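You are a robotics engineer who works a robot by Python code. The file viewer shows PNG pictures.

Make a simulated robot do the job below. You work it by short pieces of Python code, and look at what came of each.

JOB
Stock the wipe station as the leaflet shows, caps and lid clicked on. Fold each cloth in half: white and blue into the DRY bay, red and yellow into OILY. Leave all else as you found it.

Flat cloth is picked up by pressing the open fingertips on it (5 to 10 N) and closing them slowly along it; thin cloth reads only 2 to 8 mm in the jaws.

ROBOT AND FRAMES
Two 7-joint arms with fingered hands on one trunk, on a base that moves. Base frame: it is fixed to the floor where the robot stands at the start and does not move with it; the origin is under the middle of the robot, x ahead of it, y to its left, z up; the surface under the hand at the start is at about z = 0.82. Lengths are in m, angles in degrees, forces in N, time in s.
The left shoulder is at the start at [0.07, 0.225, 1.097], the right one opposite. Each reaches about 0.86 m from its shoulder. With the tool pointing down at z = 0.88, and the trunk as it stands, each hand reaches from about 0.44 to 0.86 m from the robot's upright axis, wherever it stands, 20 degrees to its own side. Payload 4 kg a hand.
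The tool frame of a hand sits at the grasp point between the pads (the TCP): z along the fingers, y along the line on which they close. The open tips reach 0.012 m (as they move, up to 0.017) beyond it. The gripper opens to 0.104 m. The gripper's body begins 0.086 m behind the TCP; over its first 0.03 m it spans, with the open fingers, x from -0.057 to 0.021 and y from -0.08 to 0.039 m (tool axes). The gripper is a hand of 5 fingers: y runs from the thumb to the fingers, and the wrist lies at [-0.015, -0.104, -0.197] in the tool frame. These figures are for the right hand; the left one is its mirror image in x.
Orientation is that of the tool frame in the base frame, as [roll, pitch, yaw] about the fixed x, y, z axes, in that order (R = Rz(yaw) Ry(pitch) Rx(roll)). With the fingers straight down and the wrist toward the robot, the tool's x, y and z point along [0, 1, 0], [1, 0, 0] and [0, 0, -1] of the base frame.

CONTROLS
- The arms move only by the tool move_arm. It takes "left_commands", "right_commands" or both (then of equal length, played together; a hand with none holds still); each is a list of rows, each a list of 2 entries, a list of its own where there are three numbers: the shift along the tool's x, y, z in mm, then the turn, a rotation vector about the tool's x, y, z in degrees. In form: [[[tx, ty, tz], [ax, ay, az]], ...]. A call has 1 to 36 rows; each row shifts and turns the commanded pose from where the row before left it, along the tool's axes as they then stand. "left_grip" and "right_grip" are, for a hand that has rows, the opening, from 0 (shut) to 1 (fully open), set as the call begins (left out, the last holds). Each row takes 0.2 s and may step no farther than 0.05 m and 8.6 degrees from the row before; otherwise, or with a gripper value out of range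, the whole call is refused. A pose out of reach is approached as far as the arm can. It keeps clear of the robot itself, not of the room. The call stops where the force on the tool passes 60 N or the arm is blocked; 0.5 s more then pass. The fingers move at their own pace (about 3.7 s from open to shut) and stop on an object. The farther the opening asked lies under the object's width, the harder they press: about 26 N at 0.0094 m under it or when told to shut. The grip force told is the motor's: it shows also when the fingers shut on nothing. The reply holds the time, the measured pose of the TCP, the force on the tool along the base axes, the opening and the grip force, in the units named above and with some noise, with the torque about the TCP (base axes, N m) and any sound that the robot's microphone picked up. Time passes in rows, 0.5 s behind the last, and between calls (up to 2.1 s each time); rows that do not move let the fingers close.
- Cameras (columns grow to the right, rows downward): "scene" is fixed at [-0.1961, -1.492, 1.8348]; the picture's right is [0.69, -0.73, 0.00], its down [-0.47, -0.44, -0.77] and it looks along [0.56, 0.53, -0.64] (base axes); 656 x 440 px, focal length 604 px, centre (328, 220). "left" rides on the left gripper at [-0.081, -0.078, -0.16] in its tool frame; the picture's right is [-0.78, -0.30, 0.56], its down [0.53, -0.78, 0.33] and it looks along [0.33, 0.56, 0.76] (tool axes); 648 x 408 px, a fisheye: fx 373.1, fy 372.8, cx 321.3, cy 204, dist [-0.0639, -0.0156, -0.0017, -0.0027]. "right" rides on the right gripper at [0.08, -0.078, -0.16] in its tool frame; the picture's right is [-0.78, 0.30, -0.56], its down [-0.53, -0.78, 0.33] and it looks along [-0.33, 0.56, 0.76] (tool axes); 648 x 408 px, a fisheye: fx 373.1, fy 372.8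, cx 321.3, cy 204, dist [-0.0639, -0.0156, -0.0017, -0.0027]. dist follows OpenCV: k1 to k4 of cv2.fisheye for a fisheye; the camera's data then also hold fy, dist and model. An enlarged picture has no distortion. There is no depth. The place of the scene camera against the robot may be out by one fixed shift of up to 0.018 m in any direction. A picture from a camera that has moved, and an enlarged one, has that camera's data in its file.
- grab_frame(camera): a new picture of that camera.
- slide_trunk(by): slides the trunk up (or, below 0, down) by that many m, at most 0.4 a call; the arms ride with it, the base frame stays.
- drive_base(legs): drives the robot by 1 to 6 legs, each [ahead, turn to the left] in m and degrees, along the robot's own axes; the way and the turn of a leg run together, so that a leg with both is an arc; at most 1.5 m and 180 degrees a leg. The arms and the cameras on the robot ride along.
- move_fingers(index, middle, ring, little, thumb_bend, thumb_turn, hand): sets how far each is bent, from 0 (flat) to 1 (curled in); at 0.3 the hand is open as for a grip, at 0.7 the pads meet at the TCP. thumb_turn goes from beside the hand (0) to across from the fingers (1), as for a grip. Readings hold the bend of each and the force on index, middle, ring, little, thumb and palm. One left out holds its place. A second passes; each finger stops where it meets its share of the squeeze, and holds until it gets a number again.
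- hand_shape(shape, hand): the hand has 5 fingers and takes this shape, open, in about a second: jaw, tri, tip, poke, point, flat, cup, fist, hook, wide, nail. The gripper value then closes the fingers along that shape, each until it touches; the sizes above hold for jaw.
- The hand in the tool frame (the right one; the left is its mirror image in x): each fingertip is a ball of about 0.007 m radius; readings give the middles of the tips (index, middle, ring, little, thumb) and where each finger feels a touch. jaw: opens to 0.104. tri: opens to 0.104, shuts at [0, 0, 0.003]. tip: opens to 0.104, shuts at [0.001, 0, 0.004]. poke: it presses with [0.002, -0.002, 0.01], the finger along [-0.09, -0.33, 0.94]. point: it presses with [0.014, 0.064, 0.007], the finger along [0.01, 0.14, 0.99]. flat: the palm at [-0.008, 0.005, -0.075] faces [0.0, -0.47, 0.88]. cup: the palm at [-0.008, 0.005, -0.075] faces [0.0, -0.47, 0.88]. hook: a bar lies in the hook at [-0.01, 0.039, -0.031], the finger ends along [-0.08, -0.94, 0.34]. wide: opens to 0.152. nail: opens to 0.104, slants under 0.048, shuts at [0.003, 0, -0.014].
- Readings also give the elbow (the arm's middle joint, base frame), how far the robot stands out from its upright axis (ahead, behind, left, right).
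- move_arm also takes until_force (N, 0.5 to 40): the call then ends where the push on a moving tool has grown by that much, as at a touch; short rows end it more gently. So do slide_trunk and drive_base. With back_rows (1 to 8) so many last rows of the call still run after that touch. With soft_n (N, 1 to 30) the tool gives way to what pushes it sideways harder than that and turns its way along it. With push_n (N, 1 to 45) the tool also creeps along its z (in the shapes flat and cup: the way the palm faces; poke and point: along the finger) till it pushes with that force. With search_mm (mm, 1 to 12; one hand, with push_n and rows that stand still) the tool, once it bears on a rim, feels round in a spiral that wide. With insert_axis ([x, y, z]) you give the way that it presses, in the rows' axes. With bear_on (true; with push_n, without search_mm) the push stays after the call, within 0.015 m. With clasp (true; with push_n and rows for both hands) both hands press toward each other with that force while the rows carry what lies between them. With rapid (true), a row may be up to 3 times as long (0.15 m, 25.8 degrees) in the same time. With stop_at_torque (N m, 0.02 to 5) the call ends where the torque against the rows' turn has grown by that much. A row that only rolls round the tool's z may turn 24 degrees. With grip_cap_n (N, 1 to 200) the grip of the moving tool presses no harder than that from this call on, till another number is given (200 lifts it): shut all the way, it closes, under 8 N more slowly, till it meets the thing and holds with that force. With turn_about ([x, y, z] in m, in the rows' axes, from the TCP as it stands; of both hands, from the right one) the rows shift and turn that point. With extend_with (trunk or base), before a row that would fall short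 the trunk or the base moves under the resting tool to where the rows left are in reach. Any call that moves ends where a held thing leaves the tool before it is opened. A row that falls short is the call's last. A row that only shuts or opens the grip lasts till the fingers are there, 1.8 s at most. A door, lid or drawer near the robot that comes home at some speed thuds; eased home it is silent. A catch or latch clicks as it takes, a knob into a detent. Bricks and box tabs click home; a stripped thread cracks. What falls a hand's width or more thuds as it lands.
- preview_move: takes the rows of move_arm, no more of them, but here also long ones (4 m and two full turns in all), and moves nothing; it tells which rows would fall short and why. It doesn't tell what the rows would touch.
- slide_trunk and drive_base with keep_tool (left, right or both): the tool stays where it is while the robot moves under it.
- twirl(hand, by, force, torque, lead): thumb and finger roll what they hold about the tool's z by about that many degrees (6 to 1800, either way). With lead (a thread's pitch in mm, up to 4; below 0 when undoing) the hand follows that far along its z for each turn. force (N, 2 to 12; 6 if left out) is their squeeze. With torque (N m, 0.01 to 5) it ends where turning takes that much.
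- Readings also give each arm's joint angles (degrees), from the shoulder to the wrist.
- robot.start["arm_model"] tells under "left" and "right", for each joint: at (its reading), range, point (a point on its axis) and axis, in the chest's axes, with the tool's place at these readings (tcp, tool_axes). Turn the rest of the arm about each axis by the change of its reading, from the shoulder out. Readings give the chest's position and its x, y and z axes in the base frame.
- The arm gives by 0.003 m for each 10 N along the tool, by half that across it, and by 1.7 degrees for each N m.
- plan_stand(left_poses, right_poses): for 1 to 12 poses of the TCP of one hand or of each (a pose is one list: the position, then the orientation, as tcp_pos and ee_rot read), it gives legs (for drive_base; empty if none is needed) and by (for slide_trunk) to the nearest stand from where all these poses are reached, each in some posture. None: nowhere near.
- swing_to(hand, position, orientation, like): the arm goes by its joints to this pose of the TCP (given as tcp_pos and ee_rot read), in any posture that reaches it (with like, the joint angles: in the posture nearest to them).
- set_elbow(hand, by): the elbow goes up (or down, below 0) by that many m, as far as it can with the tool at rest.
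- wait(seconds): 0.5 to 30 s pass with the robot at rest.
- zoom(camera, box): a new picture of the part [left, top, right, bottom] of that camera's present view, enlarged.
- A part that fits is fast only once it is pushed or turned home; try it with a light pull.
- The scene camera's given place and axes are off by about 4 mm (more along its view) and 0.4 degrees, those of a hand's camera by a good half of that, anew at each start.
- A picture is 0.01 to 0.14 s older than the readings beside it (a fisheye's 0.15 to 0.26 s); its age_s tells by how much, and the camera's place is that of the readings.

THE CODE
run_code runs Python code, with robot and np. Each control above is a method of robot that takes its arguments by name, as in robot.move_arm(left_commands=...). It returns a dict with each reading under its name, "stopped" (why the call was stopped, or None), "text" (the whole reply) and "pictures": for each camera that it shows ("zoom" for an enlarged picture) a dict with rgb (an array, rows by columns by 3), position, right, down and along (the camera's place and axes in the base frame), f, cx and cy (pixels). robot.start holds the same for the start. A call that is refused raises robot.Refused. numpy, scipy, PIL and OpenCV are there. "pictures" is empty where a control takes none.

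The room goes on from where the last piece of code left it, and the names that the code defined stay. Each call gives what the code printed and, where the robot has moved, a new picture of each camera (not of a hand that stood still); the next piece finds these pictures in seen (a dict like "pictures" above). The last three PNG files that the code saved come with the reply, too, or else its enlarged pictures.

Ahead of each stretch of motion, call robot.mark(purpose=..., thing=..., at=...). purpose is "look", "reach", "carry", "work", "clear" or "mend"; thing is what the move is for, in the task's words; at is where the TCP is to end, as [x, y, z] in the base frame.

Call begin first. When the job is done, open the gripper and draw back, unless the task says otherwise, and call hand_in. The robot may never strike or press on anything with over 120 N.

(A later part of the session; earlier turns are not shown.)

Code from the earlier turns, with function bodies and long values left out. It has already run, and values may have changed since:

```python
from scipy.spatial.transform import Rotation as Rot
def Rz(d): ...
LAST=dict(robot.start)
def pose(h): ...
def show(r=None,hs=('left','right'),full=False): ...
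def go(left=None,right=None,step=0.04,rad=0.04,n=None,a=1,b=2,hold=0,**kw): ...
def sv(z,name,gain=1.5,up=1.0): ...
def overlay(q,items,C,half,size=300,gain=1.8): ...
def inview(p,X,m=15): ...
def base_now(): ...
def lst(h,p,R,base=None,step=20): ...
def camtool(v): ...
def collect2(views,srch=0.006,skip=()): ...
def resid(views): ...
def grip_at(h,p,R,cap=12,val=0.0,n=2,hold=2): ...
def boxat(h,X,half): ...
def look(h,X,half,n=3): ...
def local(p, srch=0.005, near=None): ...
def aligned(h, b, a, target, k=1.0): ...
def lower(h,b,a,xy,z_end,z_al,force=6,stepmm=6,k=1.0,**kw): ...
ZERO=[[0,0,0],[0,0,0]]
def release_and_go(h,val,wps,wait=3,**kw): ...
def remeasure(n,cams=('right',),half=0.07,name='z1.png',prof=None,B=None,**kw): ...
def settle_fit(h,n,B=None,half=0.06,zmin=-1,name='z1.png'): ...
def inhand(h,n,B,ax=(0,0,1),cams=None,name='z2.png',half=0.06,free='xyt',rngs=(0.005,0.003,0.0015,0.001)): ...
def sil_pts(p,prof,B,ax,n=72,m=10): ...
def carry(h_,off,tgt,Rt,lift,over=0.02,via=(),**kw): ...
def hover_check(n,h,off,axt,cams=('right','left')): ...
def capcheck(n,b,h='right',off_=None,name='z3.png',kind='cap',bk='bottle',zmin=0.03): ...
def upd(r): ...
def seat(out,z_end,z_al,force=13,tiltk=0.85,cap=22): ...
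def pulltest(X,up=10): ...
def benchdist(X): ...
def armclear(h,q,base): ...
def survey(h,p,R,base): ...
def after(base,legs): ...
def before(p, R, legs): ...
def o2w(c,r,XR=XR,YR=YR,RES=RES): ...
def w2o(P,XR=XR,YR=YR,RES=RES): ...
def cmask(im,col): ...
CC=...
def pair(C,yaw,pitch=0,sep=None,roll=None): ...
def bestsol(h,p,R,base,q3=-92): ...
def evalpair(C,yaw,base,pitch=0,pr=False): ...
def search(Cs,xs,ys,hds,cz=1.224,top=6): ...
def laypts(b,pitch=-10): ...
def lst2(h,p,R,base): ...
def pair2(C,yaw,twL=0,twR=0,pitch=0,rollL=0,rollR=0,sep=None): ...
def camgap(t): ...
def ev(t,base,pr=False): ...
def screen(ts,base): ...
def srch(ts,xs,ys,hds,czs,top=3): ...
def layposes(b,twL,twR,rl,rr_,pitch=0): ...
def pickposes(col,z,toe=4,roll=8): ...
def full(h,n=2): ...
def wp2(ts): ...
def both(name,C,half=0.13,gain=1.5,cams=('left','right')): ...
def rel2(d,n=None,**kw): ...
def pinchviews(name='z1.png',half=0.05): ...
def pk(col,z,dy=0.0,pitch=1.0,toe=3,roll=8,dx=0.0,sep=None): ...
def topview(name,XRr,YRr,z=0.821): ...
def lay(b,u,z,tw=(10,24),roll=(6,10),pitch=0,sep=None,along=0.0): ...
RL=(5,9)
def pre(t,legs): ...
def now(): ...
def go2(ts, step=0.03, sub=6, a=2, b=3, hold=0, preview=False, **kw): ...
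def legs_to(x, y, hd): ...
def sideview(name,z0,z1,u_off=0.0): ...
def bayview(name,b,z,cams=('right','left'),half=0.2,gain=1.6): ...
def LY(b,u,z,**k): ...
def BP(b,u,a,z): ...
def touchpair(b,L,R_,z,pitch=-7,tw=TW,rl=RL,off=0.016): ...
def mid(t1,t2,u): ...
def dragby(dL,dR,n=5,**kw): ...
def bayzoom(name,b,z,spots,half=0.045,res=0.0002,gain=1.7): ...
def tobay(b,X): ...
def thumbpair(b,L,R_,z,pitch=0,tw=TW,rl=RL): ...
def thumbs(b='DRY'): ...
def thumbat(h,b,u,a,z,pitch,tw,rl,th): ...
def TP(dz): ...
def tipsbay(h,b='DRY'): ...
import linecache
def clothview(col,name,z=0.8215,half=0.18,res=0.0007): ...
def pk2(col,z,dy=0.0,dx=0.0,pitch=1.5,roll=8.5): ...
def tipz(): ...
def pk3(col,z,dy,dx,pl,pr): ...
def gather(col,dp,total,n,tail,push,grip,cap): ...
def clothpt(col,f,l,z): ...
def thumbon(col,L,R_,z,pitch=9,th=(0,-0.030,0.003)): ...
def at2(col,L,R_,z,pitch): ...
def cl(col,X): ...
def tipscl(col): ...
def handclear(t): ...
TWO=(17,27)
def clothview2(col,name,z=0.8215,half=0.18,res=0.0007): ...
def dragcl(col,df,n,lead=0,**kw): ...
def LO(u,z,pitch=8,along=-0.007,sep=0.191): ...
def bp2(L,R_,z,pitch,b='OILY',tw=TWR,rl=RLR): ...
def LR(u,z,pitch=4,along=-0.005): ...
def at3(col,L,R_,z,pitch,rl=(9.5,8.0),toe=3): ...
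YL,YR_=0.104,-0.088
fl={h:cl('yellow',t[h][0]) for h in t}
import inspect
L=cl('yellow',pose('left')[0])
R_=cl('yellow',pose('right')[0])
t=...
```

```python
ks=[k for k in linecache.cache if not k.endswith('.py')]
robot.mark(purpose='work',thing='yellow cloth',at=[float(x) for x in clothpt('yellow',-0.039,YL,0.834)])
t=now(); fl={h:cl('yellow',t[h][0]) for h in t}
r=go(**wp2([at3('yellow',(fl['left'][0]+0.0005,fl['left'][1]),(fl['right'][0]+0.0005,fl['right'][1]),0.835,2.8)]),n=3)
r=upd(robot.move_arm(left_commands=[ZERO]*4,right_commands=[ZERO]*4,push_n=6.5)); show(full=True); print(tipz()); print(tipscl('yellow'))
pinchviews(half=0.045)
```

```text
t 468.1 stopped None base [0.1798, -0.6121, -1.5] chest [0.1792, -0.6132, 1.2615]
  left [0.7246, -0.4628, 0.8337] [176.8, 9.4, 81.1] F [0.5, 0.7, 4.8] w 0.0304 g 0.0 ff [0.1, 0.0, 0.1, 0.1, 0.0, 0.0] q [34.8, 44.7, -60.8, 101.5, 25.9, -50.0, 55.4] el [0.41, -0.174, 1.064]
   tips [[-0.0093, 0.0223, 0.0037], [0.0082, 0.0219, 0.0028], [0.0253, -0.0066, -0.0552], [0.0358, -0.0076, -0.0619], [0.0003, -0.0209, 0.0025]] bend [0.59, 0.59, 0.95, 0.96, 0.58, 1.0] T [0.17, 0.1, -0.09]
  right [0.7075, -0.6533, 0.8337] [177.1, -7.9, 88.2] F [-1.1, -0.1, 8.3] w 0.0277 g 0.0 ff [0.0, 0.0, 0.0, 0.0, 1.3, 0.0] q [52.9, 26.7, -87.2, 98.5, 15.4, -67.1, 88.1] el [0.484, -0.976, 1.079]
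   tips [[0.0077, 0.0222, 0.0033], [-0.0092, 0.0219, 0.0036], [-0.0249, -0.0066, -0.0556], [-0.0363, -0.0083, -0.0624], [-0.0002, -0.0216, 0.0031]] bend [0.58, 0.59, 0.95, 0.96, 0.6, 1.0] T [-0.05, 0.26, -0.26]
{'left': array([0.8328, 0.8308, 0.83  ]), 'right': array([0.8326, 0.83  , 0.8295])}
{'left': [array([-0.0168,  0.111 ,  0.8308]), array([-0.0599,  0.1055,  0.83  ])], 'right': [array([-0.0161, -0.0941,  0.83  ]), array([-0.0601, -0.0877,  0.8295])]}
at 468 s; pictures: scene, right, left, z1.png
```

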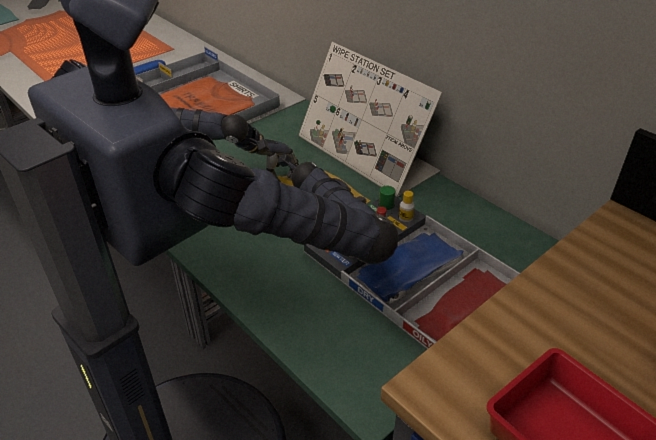

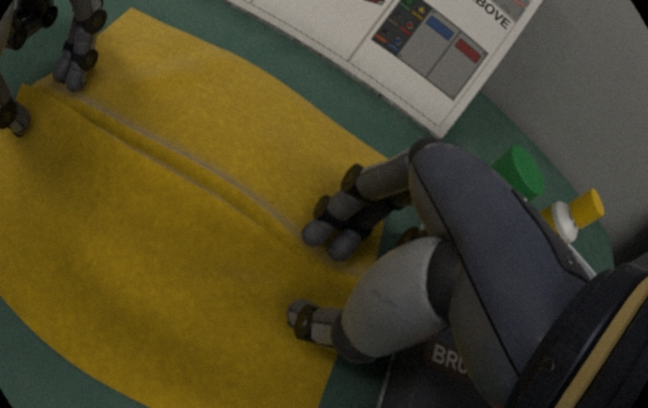

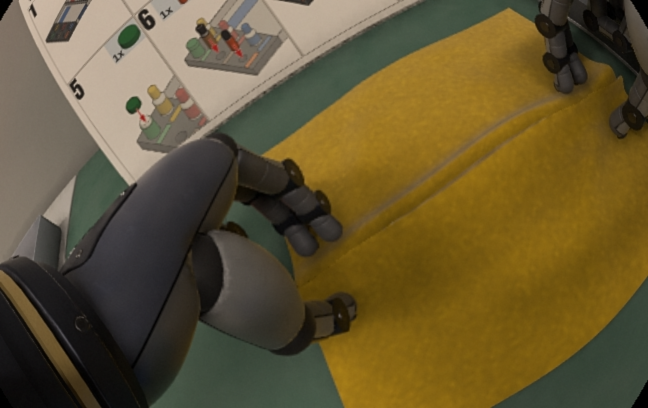

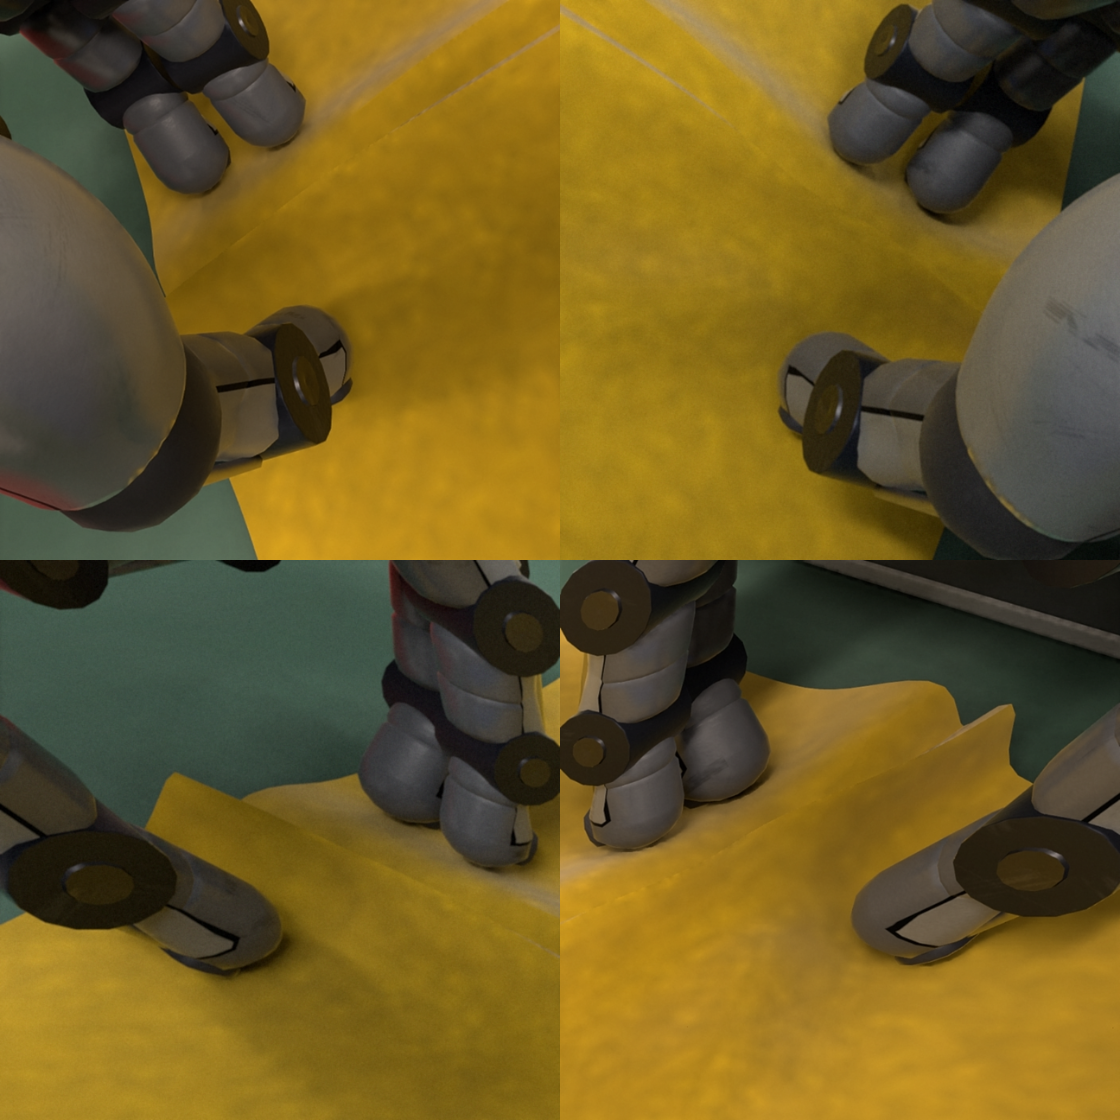

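```python
r=gather('yellow',{'left':-0.8,'right':-1.0},-0.002,5,3,6.5,0.0,13); show(full=True); print(tipz()); print(tipscl('yellow'))
pinchviews(half=0.04); o=clothview2('yellow','z2.png',half=0.2)
```

```text
t 470.2 stopped None base [0.1799, -0.6121, -1.5] chest [0.1796, -0.6132, 1.2615]
  left [0.7252, -0.4642, 0.8333] [176.0, 9.4, 81.0] F [-0.6, -1.1, 2.5] w 0.0 g 13.2 ff [0.1, 0.0, 0.0, 0.1, 0.0, 0.0] q [34.3, 44.6, -60.6, 101.6, 24.8, -49.6, 55.9] el [0.409, -0.175, 1.063]
   tips [[-0.0081, -0.0008, 0.0036], [0.0087, -0.0014, 0.0021], [0.0248, -0.0068, -0.0611], [0.0354, -0.0073, -0.0673], [0.0012, -0.013, 0.0026]] bend [0.71, 0.72, 0.99, 1.0, 0.65, 1.0] T [0.32, -0.07, -0.09]
  right [0.7102, -0.6531, 0.8332] [176.3, -8.0, 87.9] F [-1.2, -1.1, 4.7] w 0.0 g 12.9 ff [0.0, 0.0, 0.0, 0.0, 0.0, 0.0] q [52.6, 26.6, -87.1, 98.3, 14.1, -67.1, 88.8] el [0.483, -0.975, 1.077]
   tips [[0.0077, -0.0011, 0.0029], [-0.0093, -0.0008, 0.0021], [-0.0238, -0.007, -0.0597], [-0.0356, -0.0067, -0.066], [0.0002, -0.0145, 0.0024]] bend [0.71, 0.72, 0.98, 0.99, 0.65, 1.0] T [0.16, 0.07, -0.05]
{'left': array([0.831 , 0.8297, 0.8297]), 'right': array([0.8313, 0.8298, 0.8299])}
{'left': [array([-0.0392,  0.1115,  0.8297]), array([-0.0512,  0.1046,  0.8297])], 'right': [array([-0.0361, -0.0952,  0.8298]), array([-0.0503, -0.0864,  0.8299])]}
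right {'L': (0.0719, -0.1409), 'M': (0.0866, -0.1395), 'R': (0.081, -0.1374), 'mid': (0.1258, -0.0912), 'near': (0.1272, -0.1192)}
left {'L': (0.0726, -0.1416), 'M': (0.0873, -0.1402), 'R': (0.0803, -0.1374), 'mid': (0.1034, -0.1143), 'near': (0.1265, -0.1199)}
at 470 s; pictures: scene, right, left, z1.png, z2.png
```

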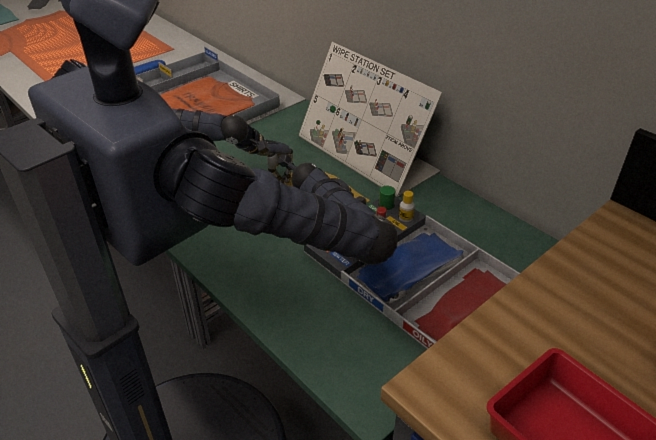

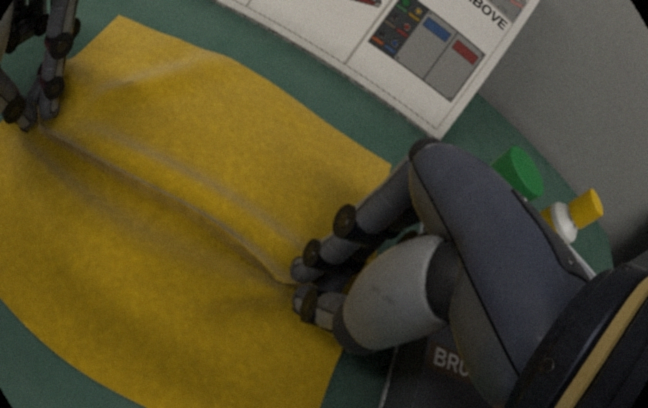

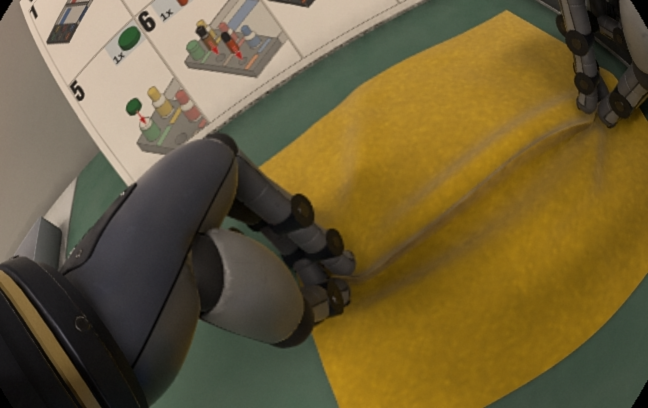

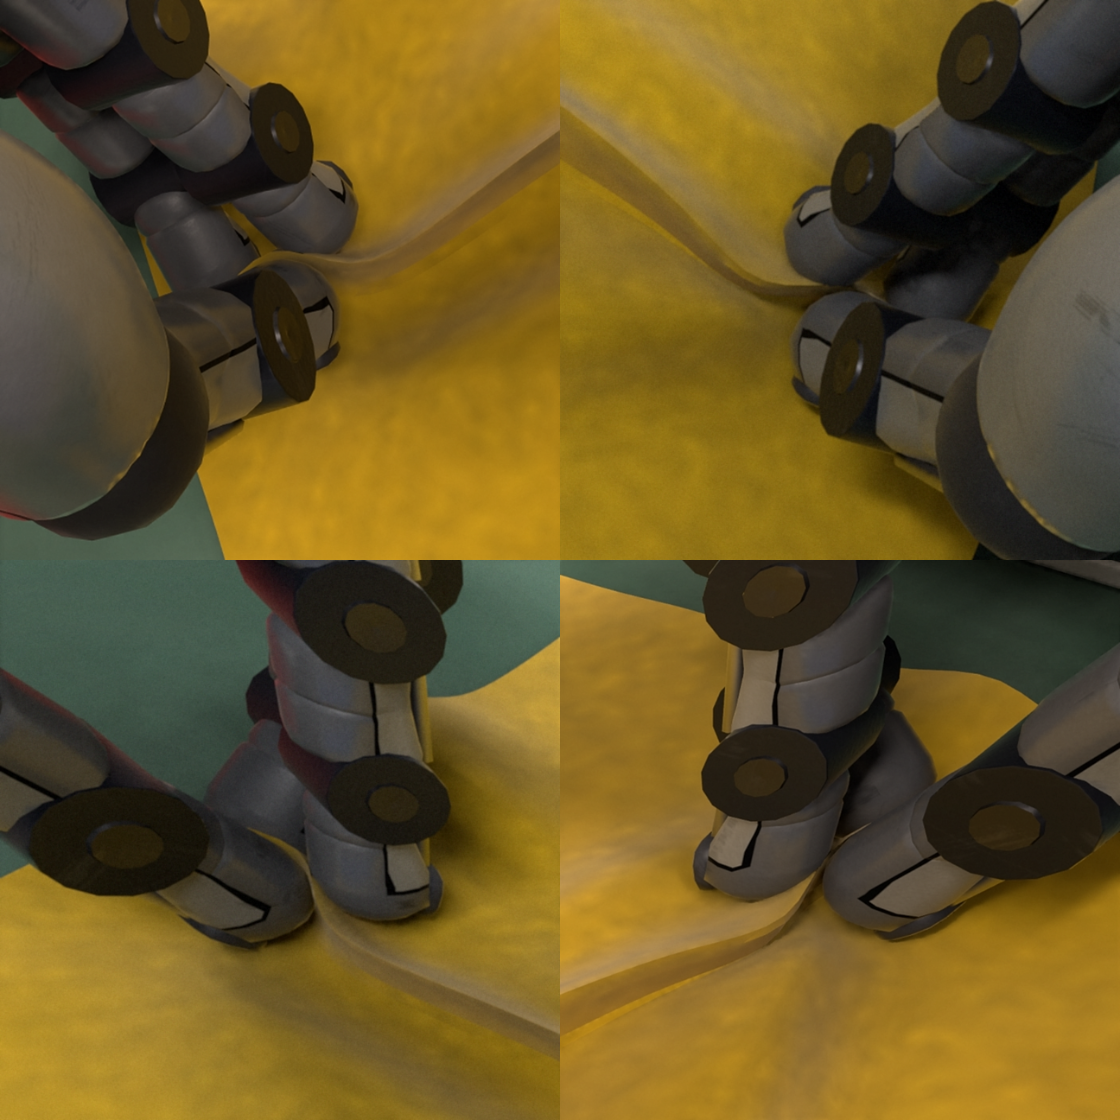

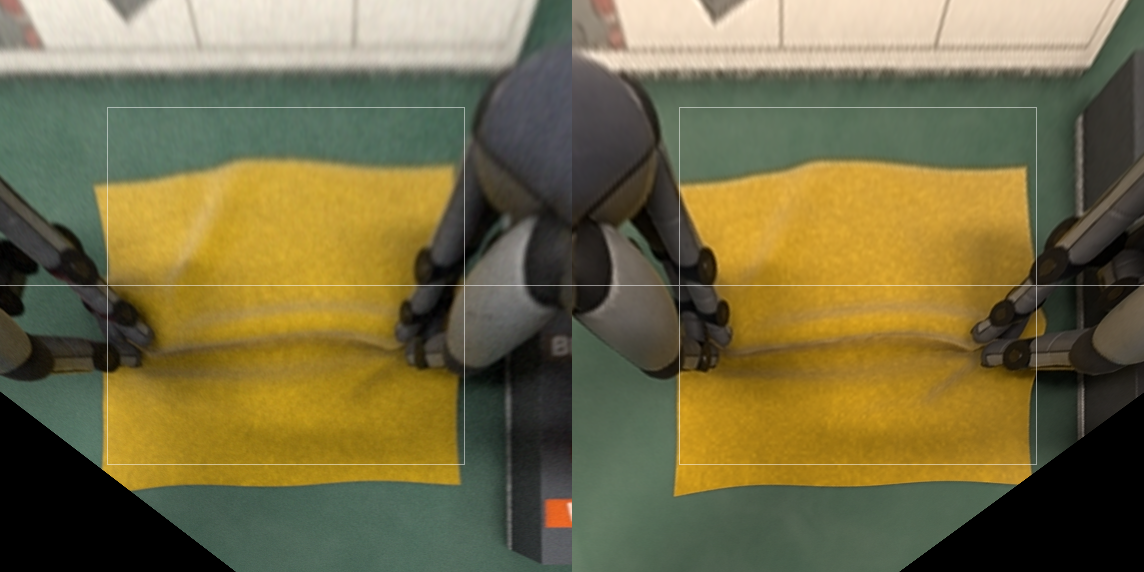

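```python
robot.mark(purpose='carry',thing='yellow cloth',at=[float(x) for x in pose('left')[0]+[0,0,0.12]])
r=rel2(np.array([0,0,0.028]),step=0.006,hold=1); show(full=True)
pinchviews(half=0.06); o=clothview2('yellow','z2.png',half=0.2)
```

```text
t 472.1 stopped None base [0.1798, -0.6121, -1.5] chest [0.1803, -0.6133, 1.2615]
  left [0.7269, -0.4639, 0.8596] [176.0, 9.3, 81.0] F [-0.1, -1.5, 1.2] w 0.0 g 13.2 ff [0.0, 0.0, 0.1, 0.0, 0.0, 0.0] q [36.1, 45.8, -59.6, 104.9, 27.2, -52.9, 55.3] el [0.412, -0.169, 1.072]
   tips [[-0.009, -0.0011, 0.0033], [0.0073, -0.0014, 0.0027], [0.0247, -0.0044, -0.0647], [0.0375, -0.0061, -0.0699], [0.0, -0.0119, 0.0021]] bend [0.71, 0.72, 1.0, 1.0, 0.66, 1.0] T [0.19, 0.05, -0.15]
  right [0.7095, -0.6536, 0.8591] [176.3, -8.0, 87.9] F [-0.5, -0.7, -0.2] w 0.0 g 12.6 ff [0.0, 0.0, 0.0, 0.0, 0.0, 0.0] q [54.1, 27.5, -85.5, 101.9, 16.3, -70.4, 87.6] el [0.487, -0.98, 1.086]
   tips [[0.0082, -0.0018, 0.0025], [-0.012, -0.0026, 0.0025], [-0.0249, -0.0046, -0.0653], [-0.037, -0.0049, -0.0705], [-0.001, -0.0137, 0.0029]] bend [0.71, 0.72, 1.0, 1.0, 0.65, 1.0] T [0.15, -0.06, -0.08]
right {'L': (0.0635, -0.1318), 'M': (0.0789, -0.1346), 'R': (0.0733, -0.1353), 'mid': (0.1202, -0.0912), 'near': (0.1265, -0.1171)}
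left {'L': (0.0649, -0.1318), 'M': (0.0803, -0.1346), 'R': (0.074, -0.1353), 'mid': (0.0999, -0.1185), 'near': (0.1258, -0.1178)}
at 472 s; pictures: scene, right, left, z1.png, z2.png
```

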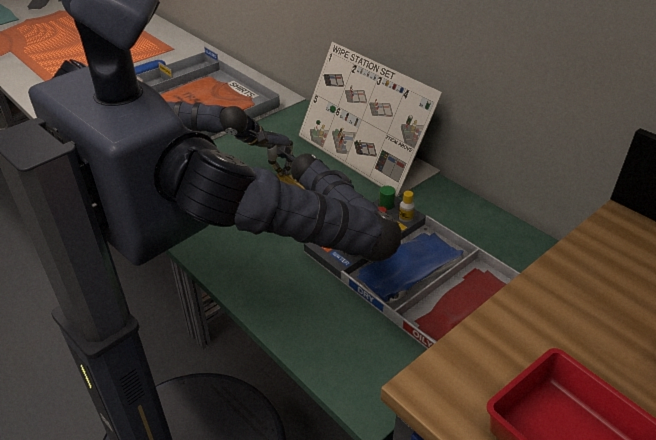

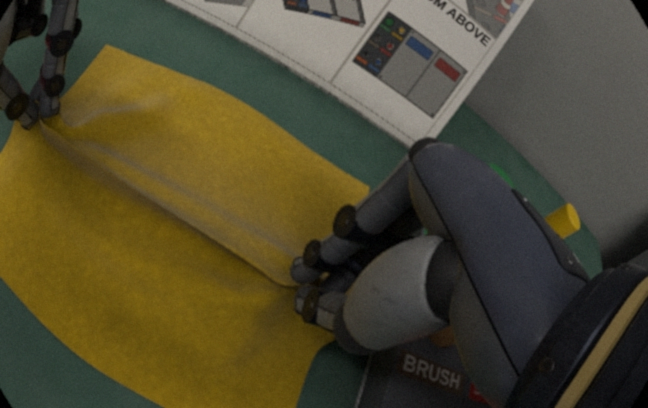

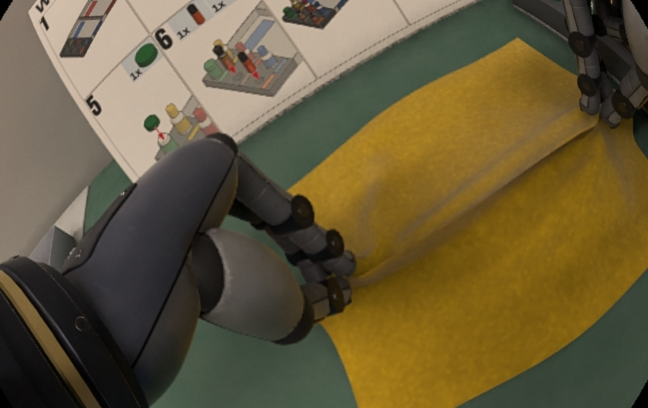

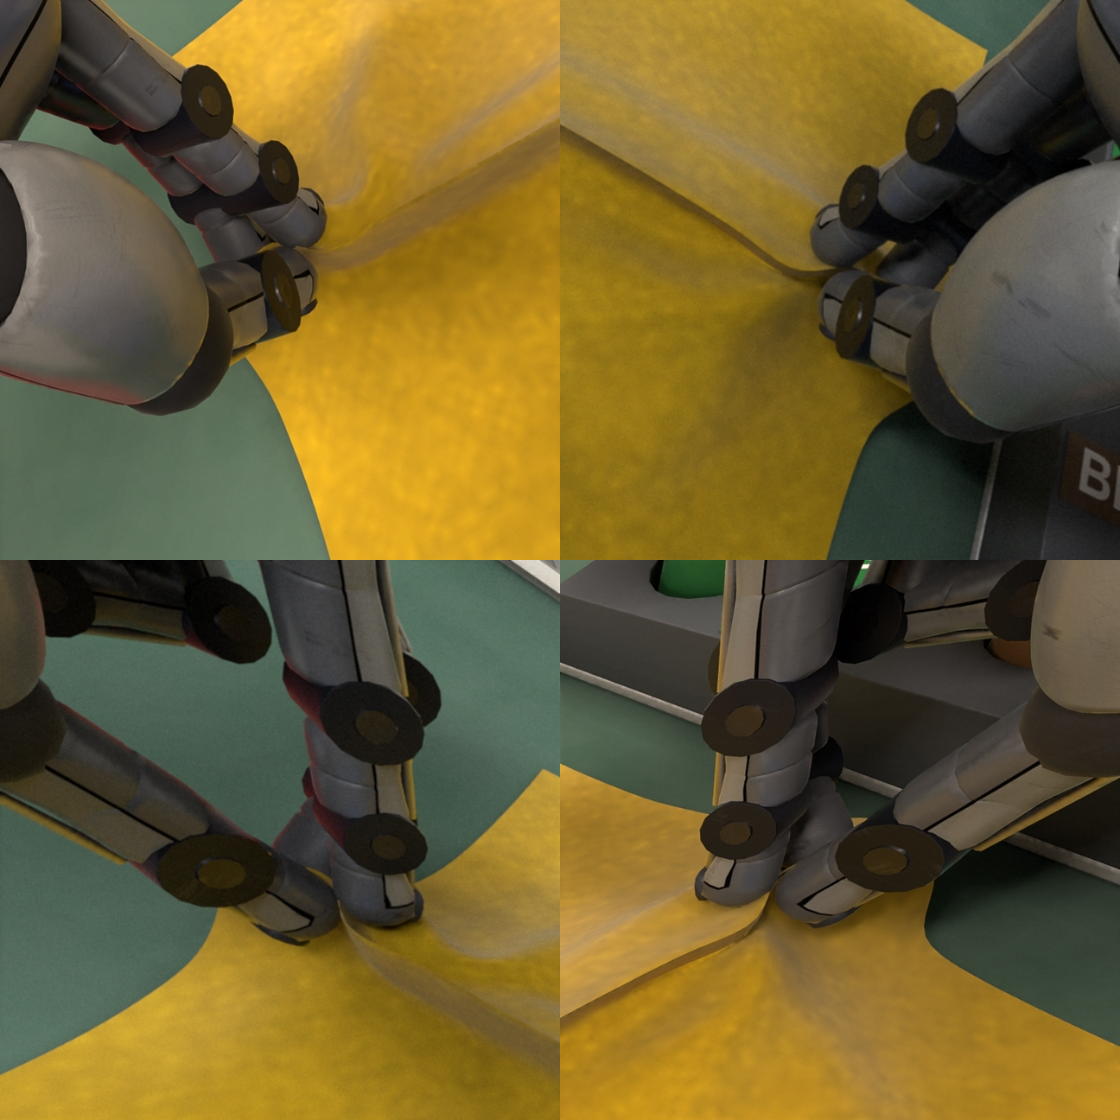

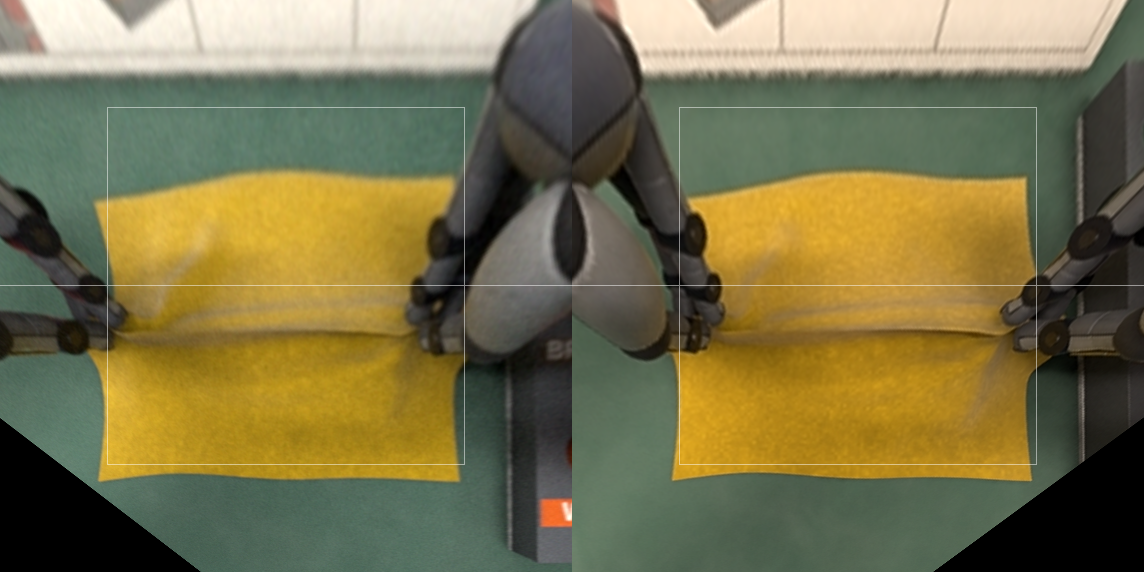

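```python
r=rel2(np.array([0,0,0.075]),step=0.012,hold=1); show()
pinchviews(half=0.11); o=clothview2('yellow','z2.png',half=0.2)
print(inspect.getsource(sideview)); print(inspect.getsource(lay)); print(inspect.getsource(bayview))
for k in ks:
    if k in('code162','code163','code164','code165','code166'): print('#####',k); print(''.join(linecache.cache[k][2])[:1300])
```

```text
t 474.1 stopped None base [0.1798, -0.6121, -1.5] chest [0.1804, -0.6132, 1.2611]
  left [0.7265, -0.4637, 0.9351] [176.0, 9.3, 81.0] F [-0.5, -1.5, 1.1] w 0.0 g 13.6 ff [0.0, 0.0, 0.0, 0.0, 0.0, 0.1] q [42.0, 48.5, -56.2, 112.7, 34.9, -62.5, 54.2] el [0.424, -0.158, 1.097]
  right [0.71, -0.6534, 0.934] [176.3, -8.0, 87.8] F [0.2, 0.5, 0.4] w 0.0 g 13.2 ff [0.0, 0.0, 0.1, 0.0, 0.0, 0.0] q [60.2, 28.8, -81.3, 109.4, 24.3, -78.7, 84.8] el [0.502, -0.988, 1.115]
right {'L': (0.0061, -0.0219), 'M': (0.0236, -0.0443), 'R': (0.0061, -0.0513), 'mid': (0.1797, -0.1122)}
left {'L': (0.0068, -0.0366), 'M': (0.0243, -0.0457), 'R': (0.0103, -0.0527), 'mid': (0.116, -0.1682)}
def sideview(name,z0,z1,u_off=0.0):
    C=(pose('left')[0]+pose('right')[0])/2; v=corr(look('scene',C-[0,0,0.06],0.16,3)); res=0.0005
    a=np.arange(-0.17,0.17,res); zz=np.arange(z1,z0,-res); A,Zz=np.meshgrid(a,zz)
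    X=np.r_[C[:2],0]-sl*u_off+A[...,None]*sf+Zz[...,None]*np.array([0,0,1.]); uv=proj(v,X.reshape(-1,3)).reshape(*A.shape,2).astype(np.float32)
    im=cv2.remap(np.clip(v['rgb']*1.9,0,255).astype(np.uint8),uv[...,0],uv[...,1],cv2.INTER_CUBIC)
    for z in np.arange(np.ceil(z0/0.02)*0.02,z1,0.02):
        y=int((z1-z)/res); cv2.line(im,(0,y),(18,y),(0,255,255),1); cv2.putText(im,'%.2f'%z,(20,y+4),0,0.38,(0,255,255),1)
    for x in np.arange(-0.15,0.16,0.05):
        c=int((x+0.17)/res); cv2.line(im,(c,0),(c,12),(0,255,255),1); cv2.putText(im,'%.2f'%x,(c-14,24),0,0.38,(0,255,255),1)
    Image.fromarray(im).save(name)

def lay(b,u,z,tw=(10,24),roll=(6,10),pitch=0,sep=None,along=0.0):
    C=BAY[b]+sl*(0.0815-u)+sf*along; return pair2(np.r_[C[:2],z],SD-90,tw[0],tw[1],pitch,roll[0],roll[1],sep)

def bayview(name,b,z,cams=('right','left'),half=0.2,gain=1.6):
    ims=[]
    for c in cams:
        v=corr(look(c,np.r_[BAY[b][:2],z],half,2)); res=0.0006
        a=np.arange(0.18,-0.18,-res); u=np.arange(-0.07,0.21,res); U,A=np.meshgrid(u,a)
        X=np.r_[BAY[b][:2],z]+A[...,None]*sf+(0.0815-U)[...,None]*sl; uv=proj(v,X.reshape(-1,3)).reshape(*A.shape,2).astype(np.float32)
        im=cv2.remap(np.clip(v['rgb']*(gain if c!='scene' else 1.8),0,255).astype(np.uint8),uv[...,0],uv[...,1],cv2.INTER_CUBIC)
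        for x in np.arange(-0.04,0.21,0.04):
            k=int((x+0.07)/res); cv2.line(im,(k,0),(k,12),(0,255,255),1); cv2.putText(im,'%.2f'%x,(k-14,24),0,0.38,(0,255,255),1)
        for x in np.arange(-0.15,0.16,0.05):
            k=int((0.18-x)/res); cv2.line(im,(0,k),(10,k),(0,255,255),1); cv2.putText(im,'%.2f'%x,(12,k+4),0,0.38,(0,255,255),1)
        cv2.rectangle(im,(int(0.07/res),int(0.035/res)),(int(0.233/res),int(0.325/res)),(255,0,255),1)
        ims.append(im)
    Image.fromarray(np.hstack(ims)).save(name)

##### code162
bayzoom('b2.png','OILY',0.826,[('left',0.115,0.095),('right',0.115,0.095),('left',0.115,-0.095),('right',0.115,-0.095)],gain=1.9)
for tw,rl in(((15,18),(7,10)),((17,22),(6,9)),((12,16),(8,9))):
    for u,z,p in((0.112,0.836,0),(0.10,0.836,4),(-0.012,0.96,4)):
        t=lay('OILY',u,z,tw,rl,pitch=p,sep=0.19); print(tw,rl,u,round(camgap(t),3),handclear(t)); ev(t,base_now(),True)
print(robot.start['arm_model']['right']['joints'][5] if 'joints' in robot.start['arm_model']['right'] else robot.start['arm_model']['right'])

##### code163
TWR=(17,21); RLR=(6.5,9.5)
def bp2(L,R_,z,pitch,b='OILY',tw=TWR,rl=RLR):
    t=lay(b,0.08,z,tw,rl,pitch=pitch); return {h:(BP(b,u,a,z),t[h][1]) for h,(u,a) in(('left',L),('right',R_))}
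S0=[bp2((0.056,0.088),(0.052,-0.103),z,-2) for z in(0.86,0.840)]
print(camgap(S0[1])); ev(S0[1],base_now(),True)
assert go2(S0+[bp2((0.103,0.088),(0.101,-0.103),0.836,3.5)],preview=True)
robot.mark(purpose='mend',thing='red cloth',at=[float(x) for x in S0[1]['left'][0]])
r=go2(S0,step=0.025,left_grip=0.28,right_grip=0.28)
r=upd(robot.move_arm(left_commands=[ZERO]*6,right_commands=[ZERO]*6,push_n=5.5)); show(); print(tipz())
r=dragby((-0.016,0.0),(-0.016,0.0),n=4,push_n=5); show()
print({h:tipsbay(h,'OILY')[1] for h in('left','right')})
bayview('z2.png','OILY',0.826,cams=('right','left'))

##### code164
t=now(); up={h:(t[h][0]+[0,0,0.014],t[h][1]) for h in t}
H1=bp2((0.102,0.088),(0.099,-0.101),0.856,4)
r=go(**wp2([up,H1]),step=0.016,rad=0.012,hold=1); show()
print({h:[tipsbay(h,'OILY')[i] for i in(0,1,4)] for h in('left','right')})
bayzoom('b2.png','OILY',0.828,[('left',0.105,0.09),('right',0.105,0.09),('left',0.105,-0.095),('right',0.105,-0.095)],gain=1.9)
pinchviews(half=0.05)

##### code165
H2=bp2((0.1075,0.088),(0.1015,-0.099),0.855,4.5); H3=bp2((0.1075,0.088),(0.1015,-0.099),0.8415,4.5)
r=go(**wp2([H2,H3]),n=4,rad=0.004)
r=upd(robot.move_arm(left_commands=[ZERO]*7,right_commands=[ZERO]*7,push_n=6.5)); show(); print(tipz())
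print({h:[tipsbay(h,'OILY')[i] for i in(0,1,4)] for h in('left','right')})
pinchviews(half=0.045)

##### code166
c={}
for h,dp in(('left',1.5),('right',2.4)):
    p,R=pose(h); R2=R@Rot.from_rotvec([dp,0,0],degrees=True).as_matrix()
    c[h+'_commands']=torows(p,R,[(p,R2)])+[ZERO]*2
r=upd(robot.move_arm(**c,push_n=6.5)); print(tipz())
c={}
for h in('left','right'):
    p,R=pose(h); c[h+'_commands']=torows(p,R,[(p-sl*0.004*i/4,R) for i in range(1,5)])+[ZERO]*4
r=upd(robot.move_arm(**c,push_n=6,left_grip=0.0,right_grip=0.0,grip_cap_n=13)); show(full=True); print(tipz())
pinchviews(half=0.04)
at 475 s; pictures: scene, right, left, z1.png, z2.png
```

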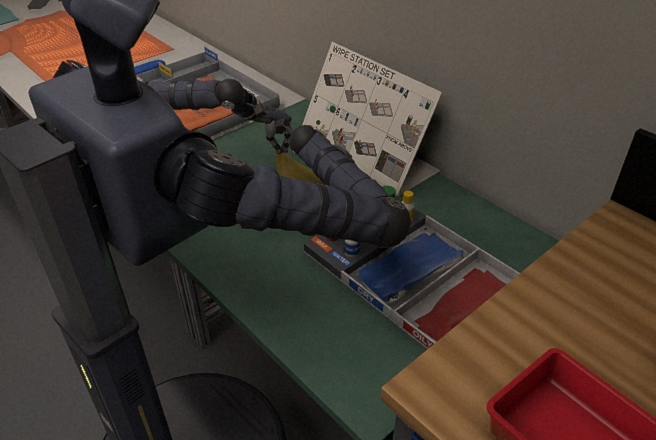

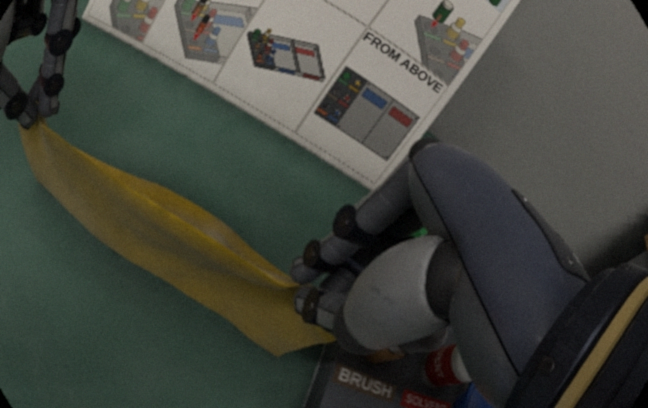

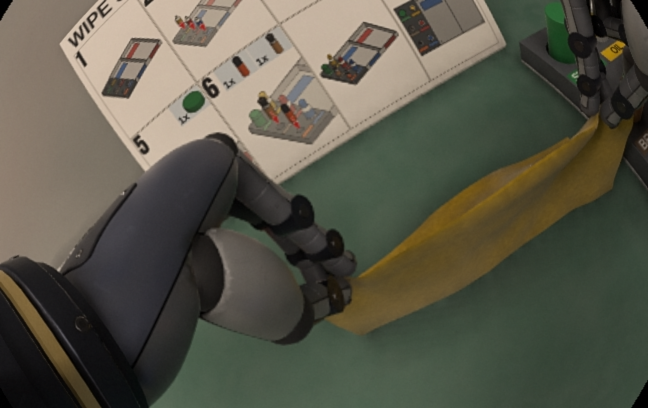

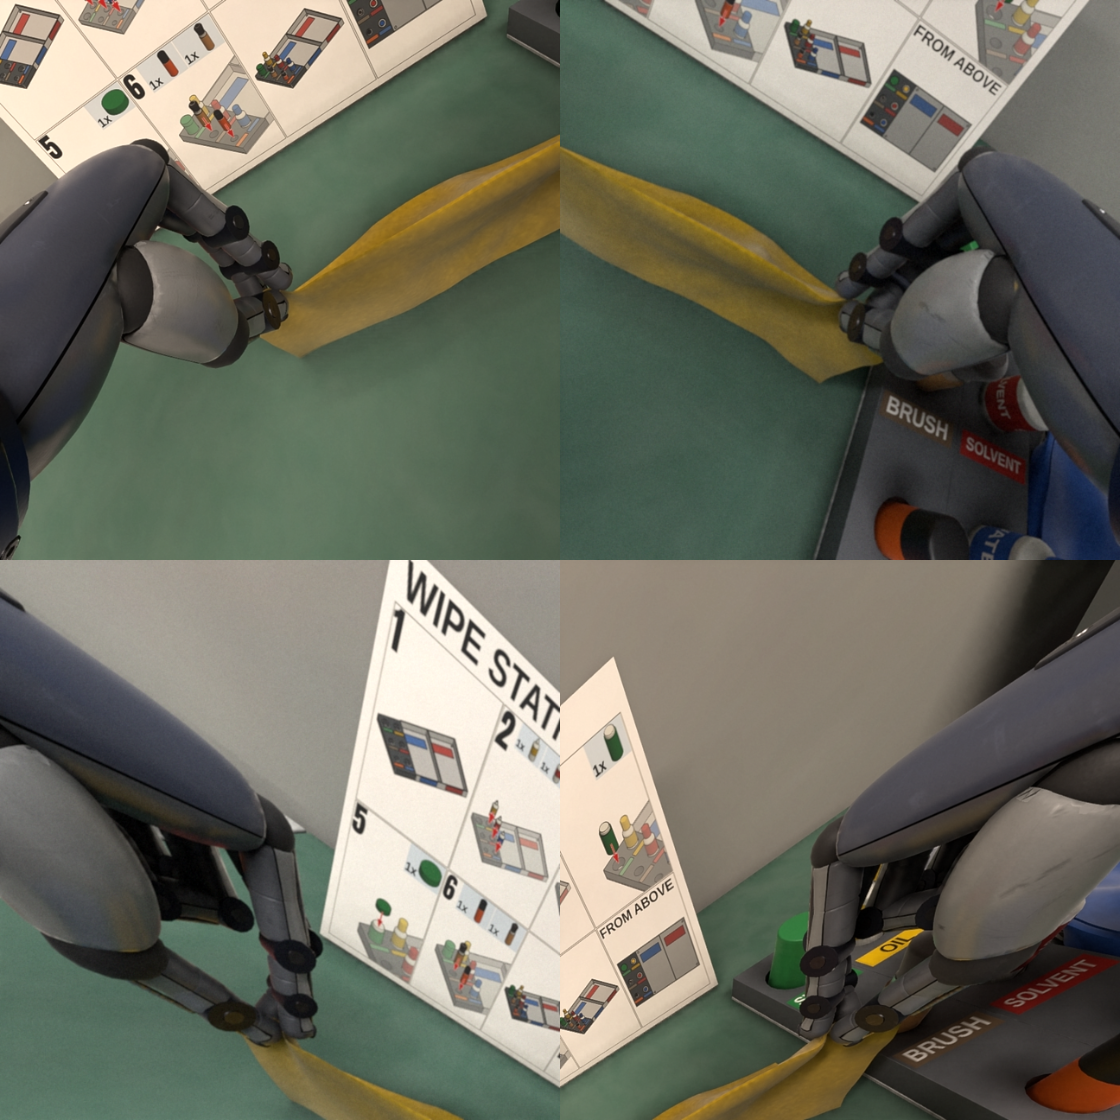

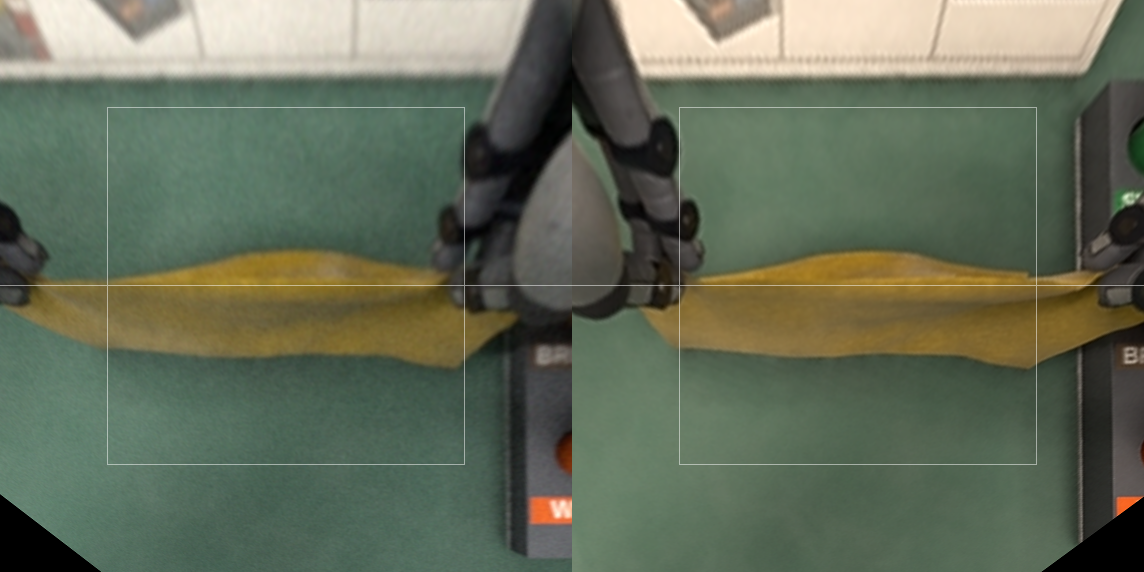

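```python
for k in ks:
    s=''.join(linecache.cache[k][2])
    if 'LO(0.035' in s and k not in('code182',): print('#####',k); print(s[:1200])
sepn=np.linalg.norm(pose('left')[0]-pose('right')[0]); print(sepn,base_now(),TWO,RL)
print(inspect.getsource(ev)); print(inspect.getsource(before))
```

```text
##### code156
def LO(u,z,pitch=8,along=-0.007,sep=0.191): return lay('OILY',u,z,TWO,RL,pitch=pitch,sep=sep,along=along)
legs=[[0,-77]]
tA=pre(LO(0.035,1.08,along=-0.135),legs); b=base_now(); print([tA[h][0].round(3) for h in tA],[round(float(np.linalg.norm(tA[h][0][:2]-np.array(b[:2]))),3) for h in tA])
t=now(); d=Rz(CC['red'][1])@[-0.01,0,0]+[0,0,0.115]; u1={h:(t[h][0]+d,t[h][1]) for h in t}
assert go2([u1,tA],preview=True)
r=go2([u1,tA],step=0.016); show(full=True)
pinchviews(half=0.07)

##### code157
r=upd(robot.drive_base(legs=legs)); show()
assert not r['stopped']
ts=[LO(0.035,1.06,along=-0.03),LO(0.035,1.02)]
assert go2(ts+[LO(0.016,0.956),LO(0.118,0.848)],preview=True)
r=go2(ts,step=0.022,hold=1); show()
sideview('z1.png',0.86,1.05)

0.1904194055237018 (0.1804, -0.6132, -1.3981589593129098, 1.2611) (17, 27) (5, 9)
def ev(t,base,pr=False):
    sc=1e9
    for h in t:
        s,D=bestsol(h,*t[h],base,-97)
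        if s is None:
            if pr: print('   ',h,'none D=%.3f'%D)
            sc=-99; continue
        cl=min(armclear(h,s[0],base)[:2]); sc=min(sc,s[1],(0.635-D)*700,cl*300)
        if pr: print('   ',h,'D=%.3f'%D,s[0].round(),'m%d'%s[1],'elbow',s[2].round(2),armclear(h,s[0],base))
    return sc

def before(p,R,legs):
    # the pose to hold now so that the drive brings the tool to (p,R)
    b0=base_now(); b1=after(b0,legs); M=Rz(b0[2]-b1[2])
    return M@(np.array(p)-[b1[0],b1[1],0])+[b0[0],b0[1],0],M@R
at 475 s; pictures: none, as the robot has not moved
```

```python
def LO(u,z,pitch=8,along=0.008,sep=0.189): return lay('OILY',u,z,TWO,RL,pitch=pitch,sep=sep,along=along)
legs=[[0,-62]]
b=base_now(); b1=after(b,legs); print(b1)
for u,al in((0.035,-0.135),(0.02,-0.135),(0.0,-0.12)):
    tE=LO(u,1.09,along=al); tA=pre(tE,legs)
    print(u,al,[tA[h][0].round(3) for h in tA],[round(float(np.linalg.norm(tA[h][0][:2]-np.array(b[:2]))),3) for h in tA],handclear(tE))
    ev(tE,b1,True)
print({h:pose(h)[0] for h in('left','right')},[round(float(np.linalg.norm(pose(h)[0][:2]-np.array(b[:2]))),3) for h in('left','right')])
for u,z in((0.02,1.0),(0.0,0.96),(0.06,0.91),(0.124,0.852)):
    print(u,z,handclear(LO(u,z)),camgap(LO(u,z))); ev(LO(u,z),b1,True)
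tA=pre(LO(0.02,1.09,along=-0.135),legs)
t=now(); d=Rz(CC['yellow'][1])@[0.0,0,0]+[0,0,0.05]; u1={h:(t[h][0]+d,t[h][1]) for h in t}
go2([u1,tA],preview=True)
```

```text
(np.float64(0.1804), np.float64(-0.6132), -63.39815895931291, 1.2611)
0.035 -0.135 [array([ 0.783, -0.417,  1.09 ]), array([ 0.681, -0.576,  1.09 ])] [0.634, 0.502] [0.129, 0.113]
    left D=0.416 [ 90.  59. -89. 106.  68. -51.  43.] m37 elbow [ 0.74 -0.62  1.26] [0.574, 0.312, 0.186]
    right D=0.391 [ 96.  14. -94. 112.  50. -91. 105.] m23 elbow [ 0.1  -1.09  1.29] [0.241, 0.23, 0.171]
0.02 -0.135 [array([ 0.77 , -0.409,  1.09 ]), array([ 0.668, -0.568,  1.09 ])] [0.624, 0.49] [0.143, 0.127]
    left D=0.405 [ 90.  61. -88. 109.  68. -51.  43.] m35 elbow [ 0.74 -0.61  1.26] [0.588, 0.325, 0.198]
    right D=0.386 [ 96.  12. -94. 113.  51. -93. 107.] m22 elbow [ 0.11 -1.09  1.3 ] [0.241, 0.234, 0.184]
0.0 -0.12 [array([ 0.762, -0.385,  1.09 ]), array([ 0.659, -0.544,  1.09 ])] [0.624, 0.484] [0.163, 0.147]
    left D=0.400 [ 88.  65. -87. 110.  70. -51.  39.] m34 elbow [ 0.74 -0.58  1.26] [0.597, 0.341, 0.216]
    right D=0.395 [ 98.   7. -95. 111.  52. -93. 110.] m22 elbow [ 0.14 -1.08  1.3 ] [0.24, 0.239, 0.201]
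{'left': array([ 0.7265, -0.4637,  0.9351]), 'right': array([ 0.71  , -0.6534,  0.934 ])} [0.566, 0.531]
0.02 1.0 [0.129, 0.112] 0.09350907134215444
    left D=0.516 [  89.   59. -104.   80.   95.  -31.    7.] m43 elbow [ 0.74 -0.62  1.25] [0.575, 0.279, 0.166]
    right D=0.531 [ 85. -10. -99.  75.  42. -80. 100.] m13 elbow [ 0.22 -1.03  1.23] [0.182, 0.187, 0.148]
0.0 0.96 [0.149, 0.132] 0.09350907134215464
    left D=0.513 [  85.   61. -105.   81.   94.  -26.    5.] m42 elbow [ 0.74 -0.61  1.24] [0.582, 0.285, 0.183]
    right D=0.535 [ 77. -12. -98.  74.  34. -81. 100.] m11 elbow [ 0.23 -1.02  1.19] [0.162, 0.167, 0.165]
0.06 0.91 [0.089, 0.072] 0.09350907134215444
    left D=0.562 [  77.   48. -101.   65.  100.  -23.   -2.] m46 elbow [ 0.72 -0.67  1.2 ] [0.505, 0.216, 0.123]
    right D=0.561 [  74.   -9. -101.   65.   33.  -70.   97.] m13 elbow [ 0.21 -1.02  1.17] [0.149, 0.15, 0.105]
0.124 0.852 [0.025, 0.008] 0.09350907134215464
    left D=0.623 [ 69.  29. -95.  35. 120. -25. -27.] m32 elbow [ 0.67 -0.76  1.15] [0.407, 0.15, 0.059]
    right D=0.601 [ 64. -10. -92.  48.  24. -58.  86.] m13 elbow [ 0.21 -1.    1.12] [0.144, 0.117, 0.041]
9 rows every row is in reach
at 475 s; pictures: scene
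```

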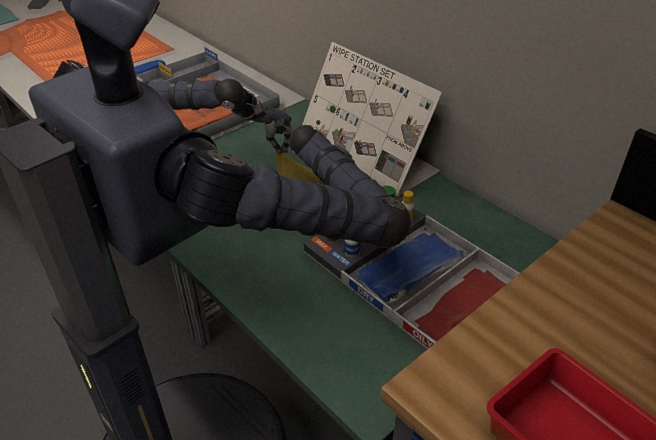

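```python
robot.mark(purpose='carry',thing='yellow cloth',at=[float(x) for x in LO(0.118,0.85)['left'][0]])
r=go2([u1,tA],step=0.016); show()
pinchviews(half=0.07)
v=look('scene',(pose('left')[0]+pose('right')[0])/2-[0,0,0.07],0.16,3); sv(v,'z2.png',2.0,1.4)
```

```text
t 478.7 stopped None base [0.1798, -0.6121, -1.5] chest [0.1804, -0.6131, 1.261]
  left [0.7702, -0.4086, 1.0895] [172.6, 7.5, 73.2] F [-1.3, -2.8, 1.3] w 0.0 g 13.1 ff [0.0, 0.1, 0.0, 0.0, 0.0, 0.1] q [58.7, 54.6, -48.0, 108.7, 60.7, -68.1, 33.3] el [0.443, -0.134, 1.167]
  right [0.6667, -0.5679, 1.0896] [172.8, -5.3, 85.3] F [0.9, -0.2, -0.4] w 0.0 g 13.2 ff [0.0, 0.0, 0.1, 0.0, 0.1, 0.0] q [80.0, 11.1, -79.3, 113.6, 38.7, -104.7, 95.4] el [0.567, -0.892, 1.208]
at 479 s; pictures: scene, right, left, z1.png, z2.png
```

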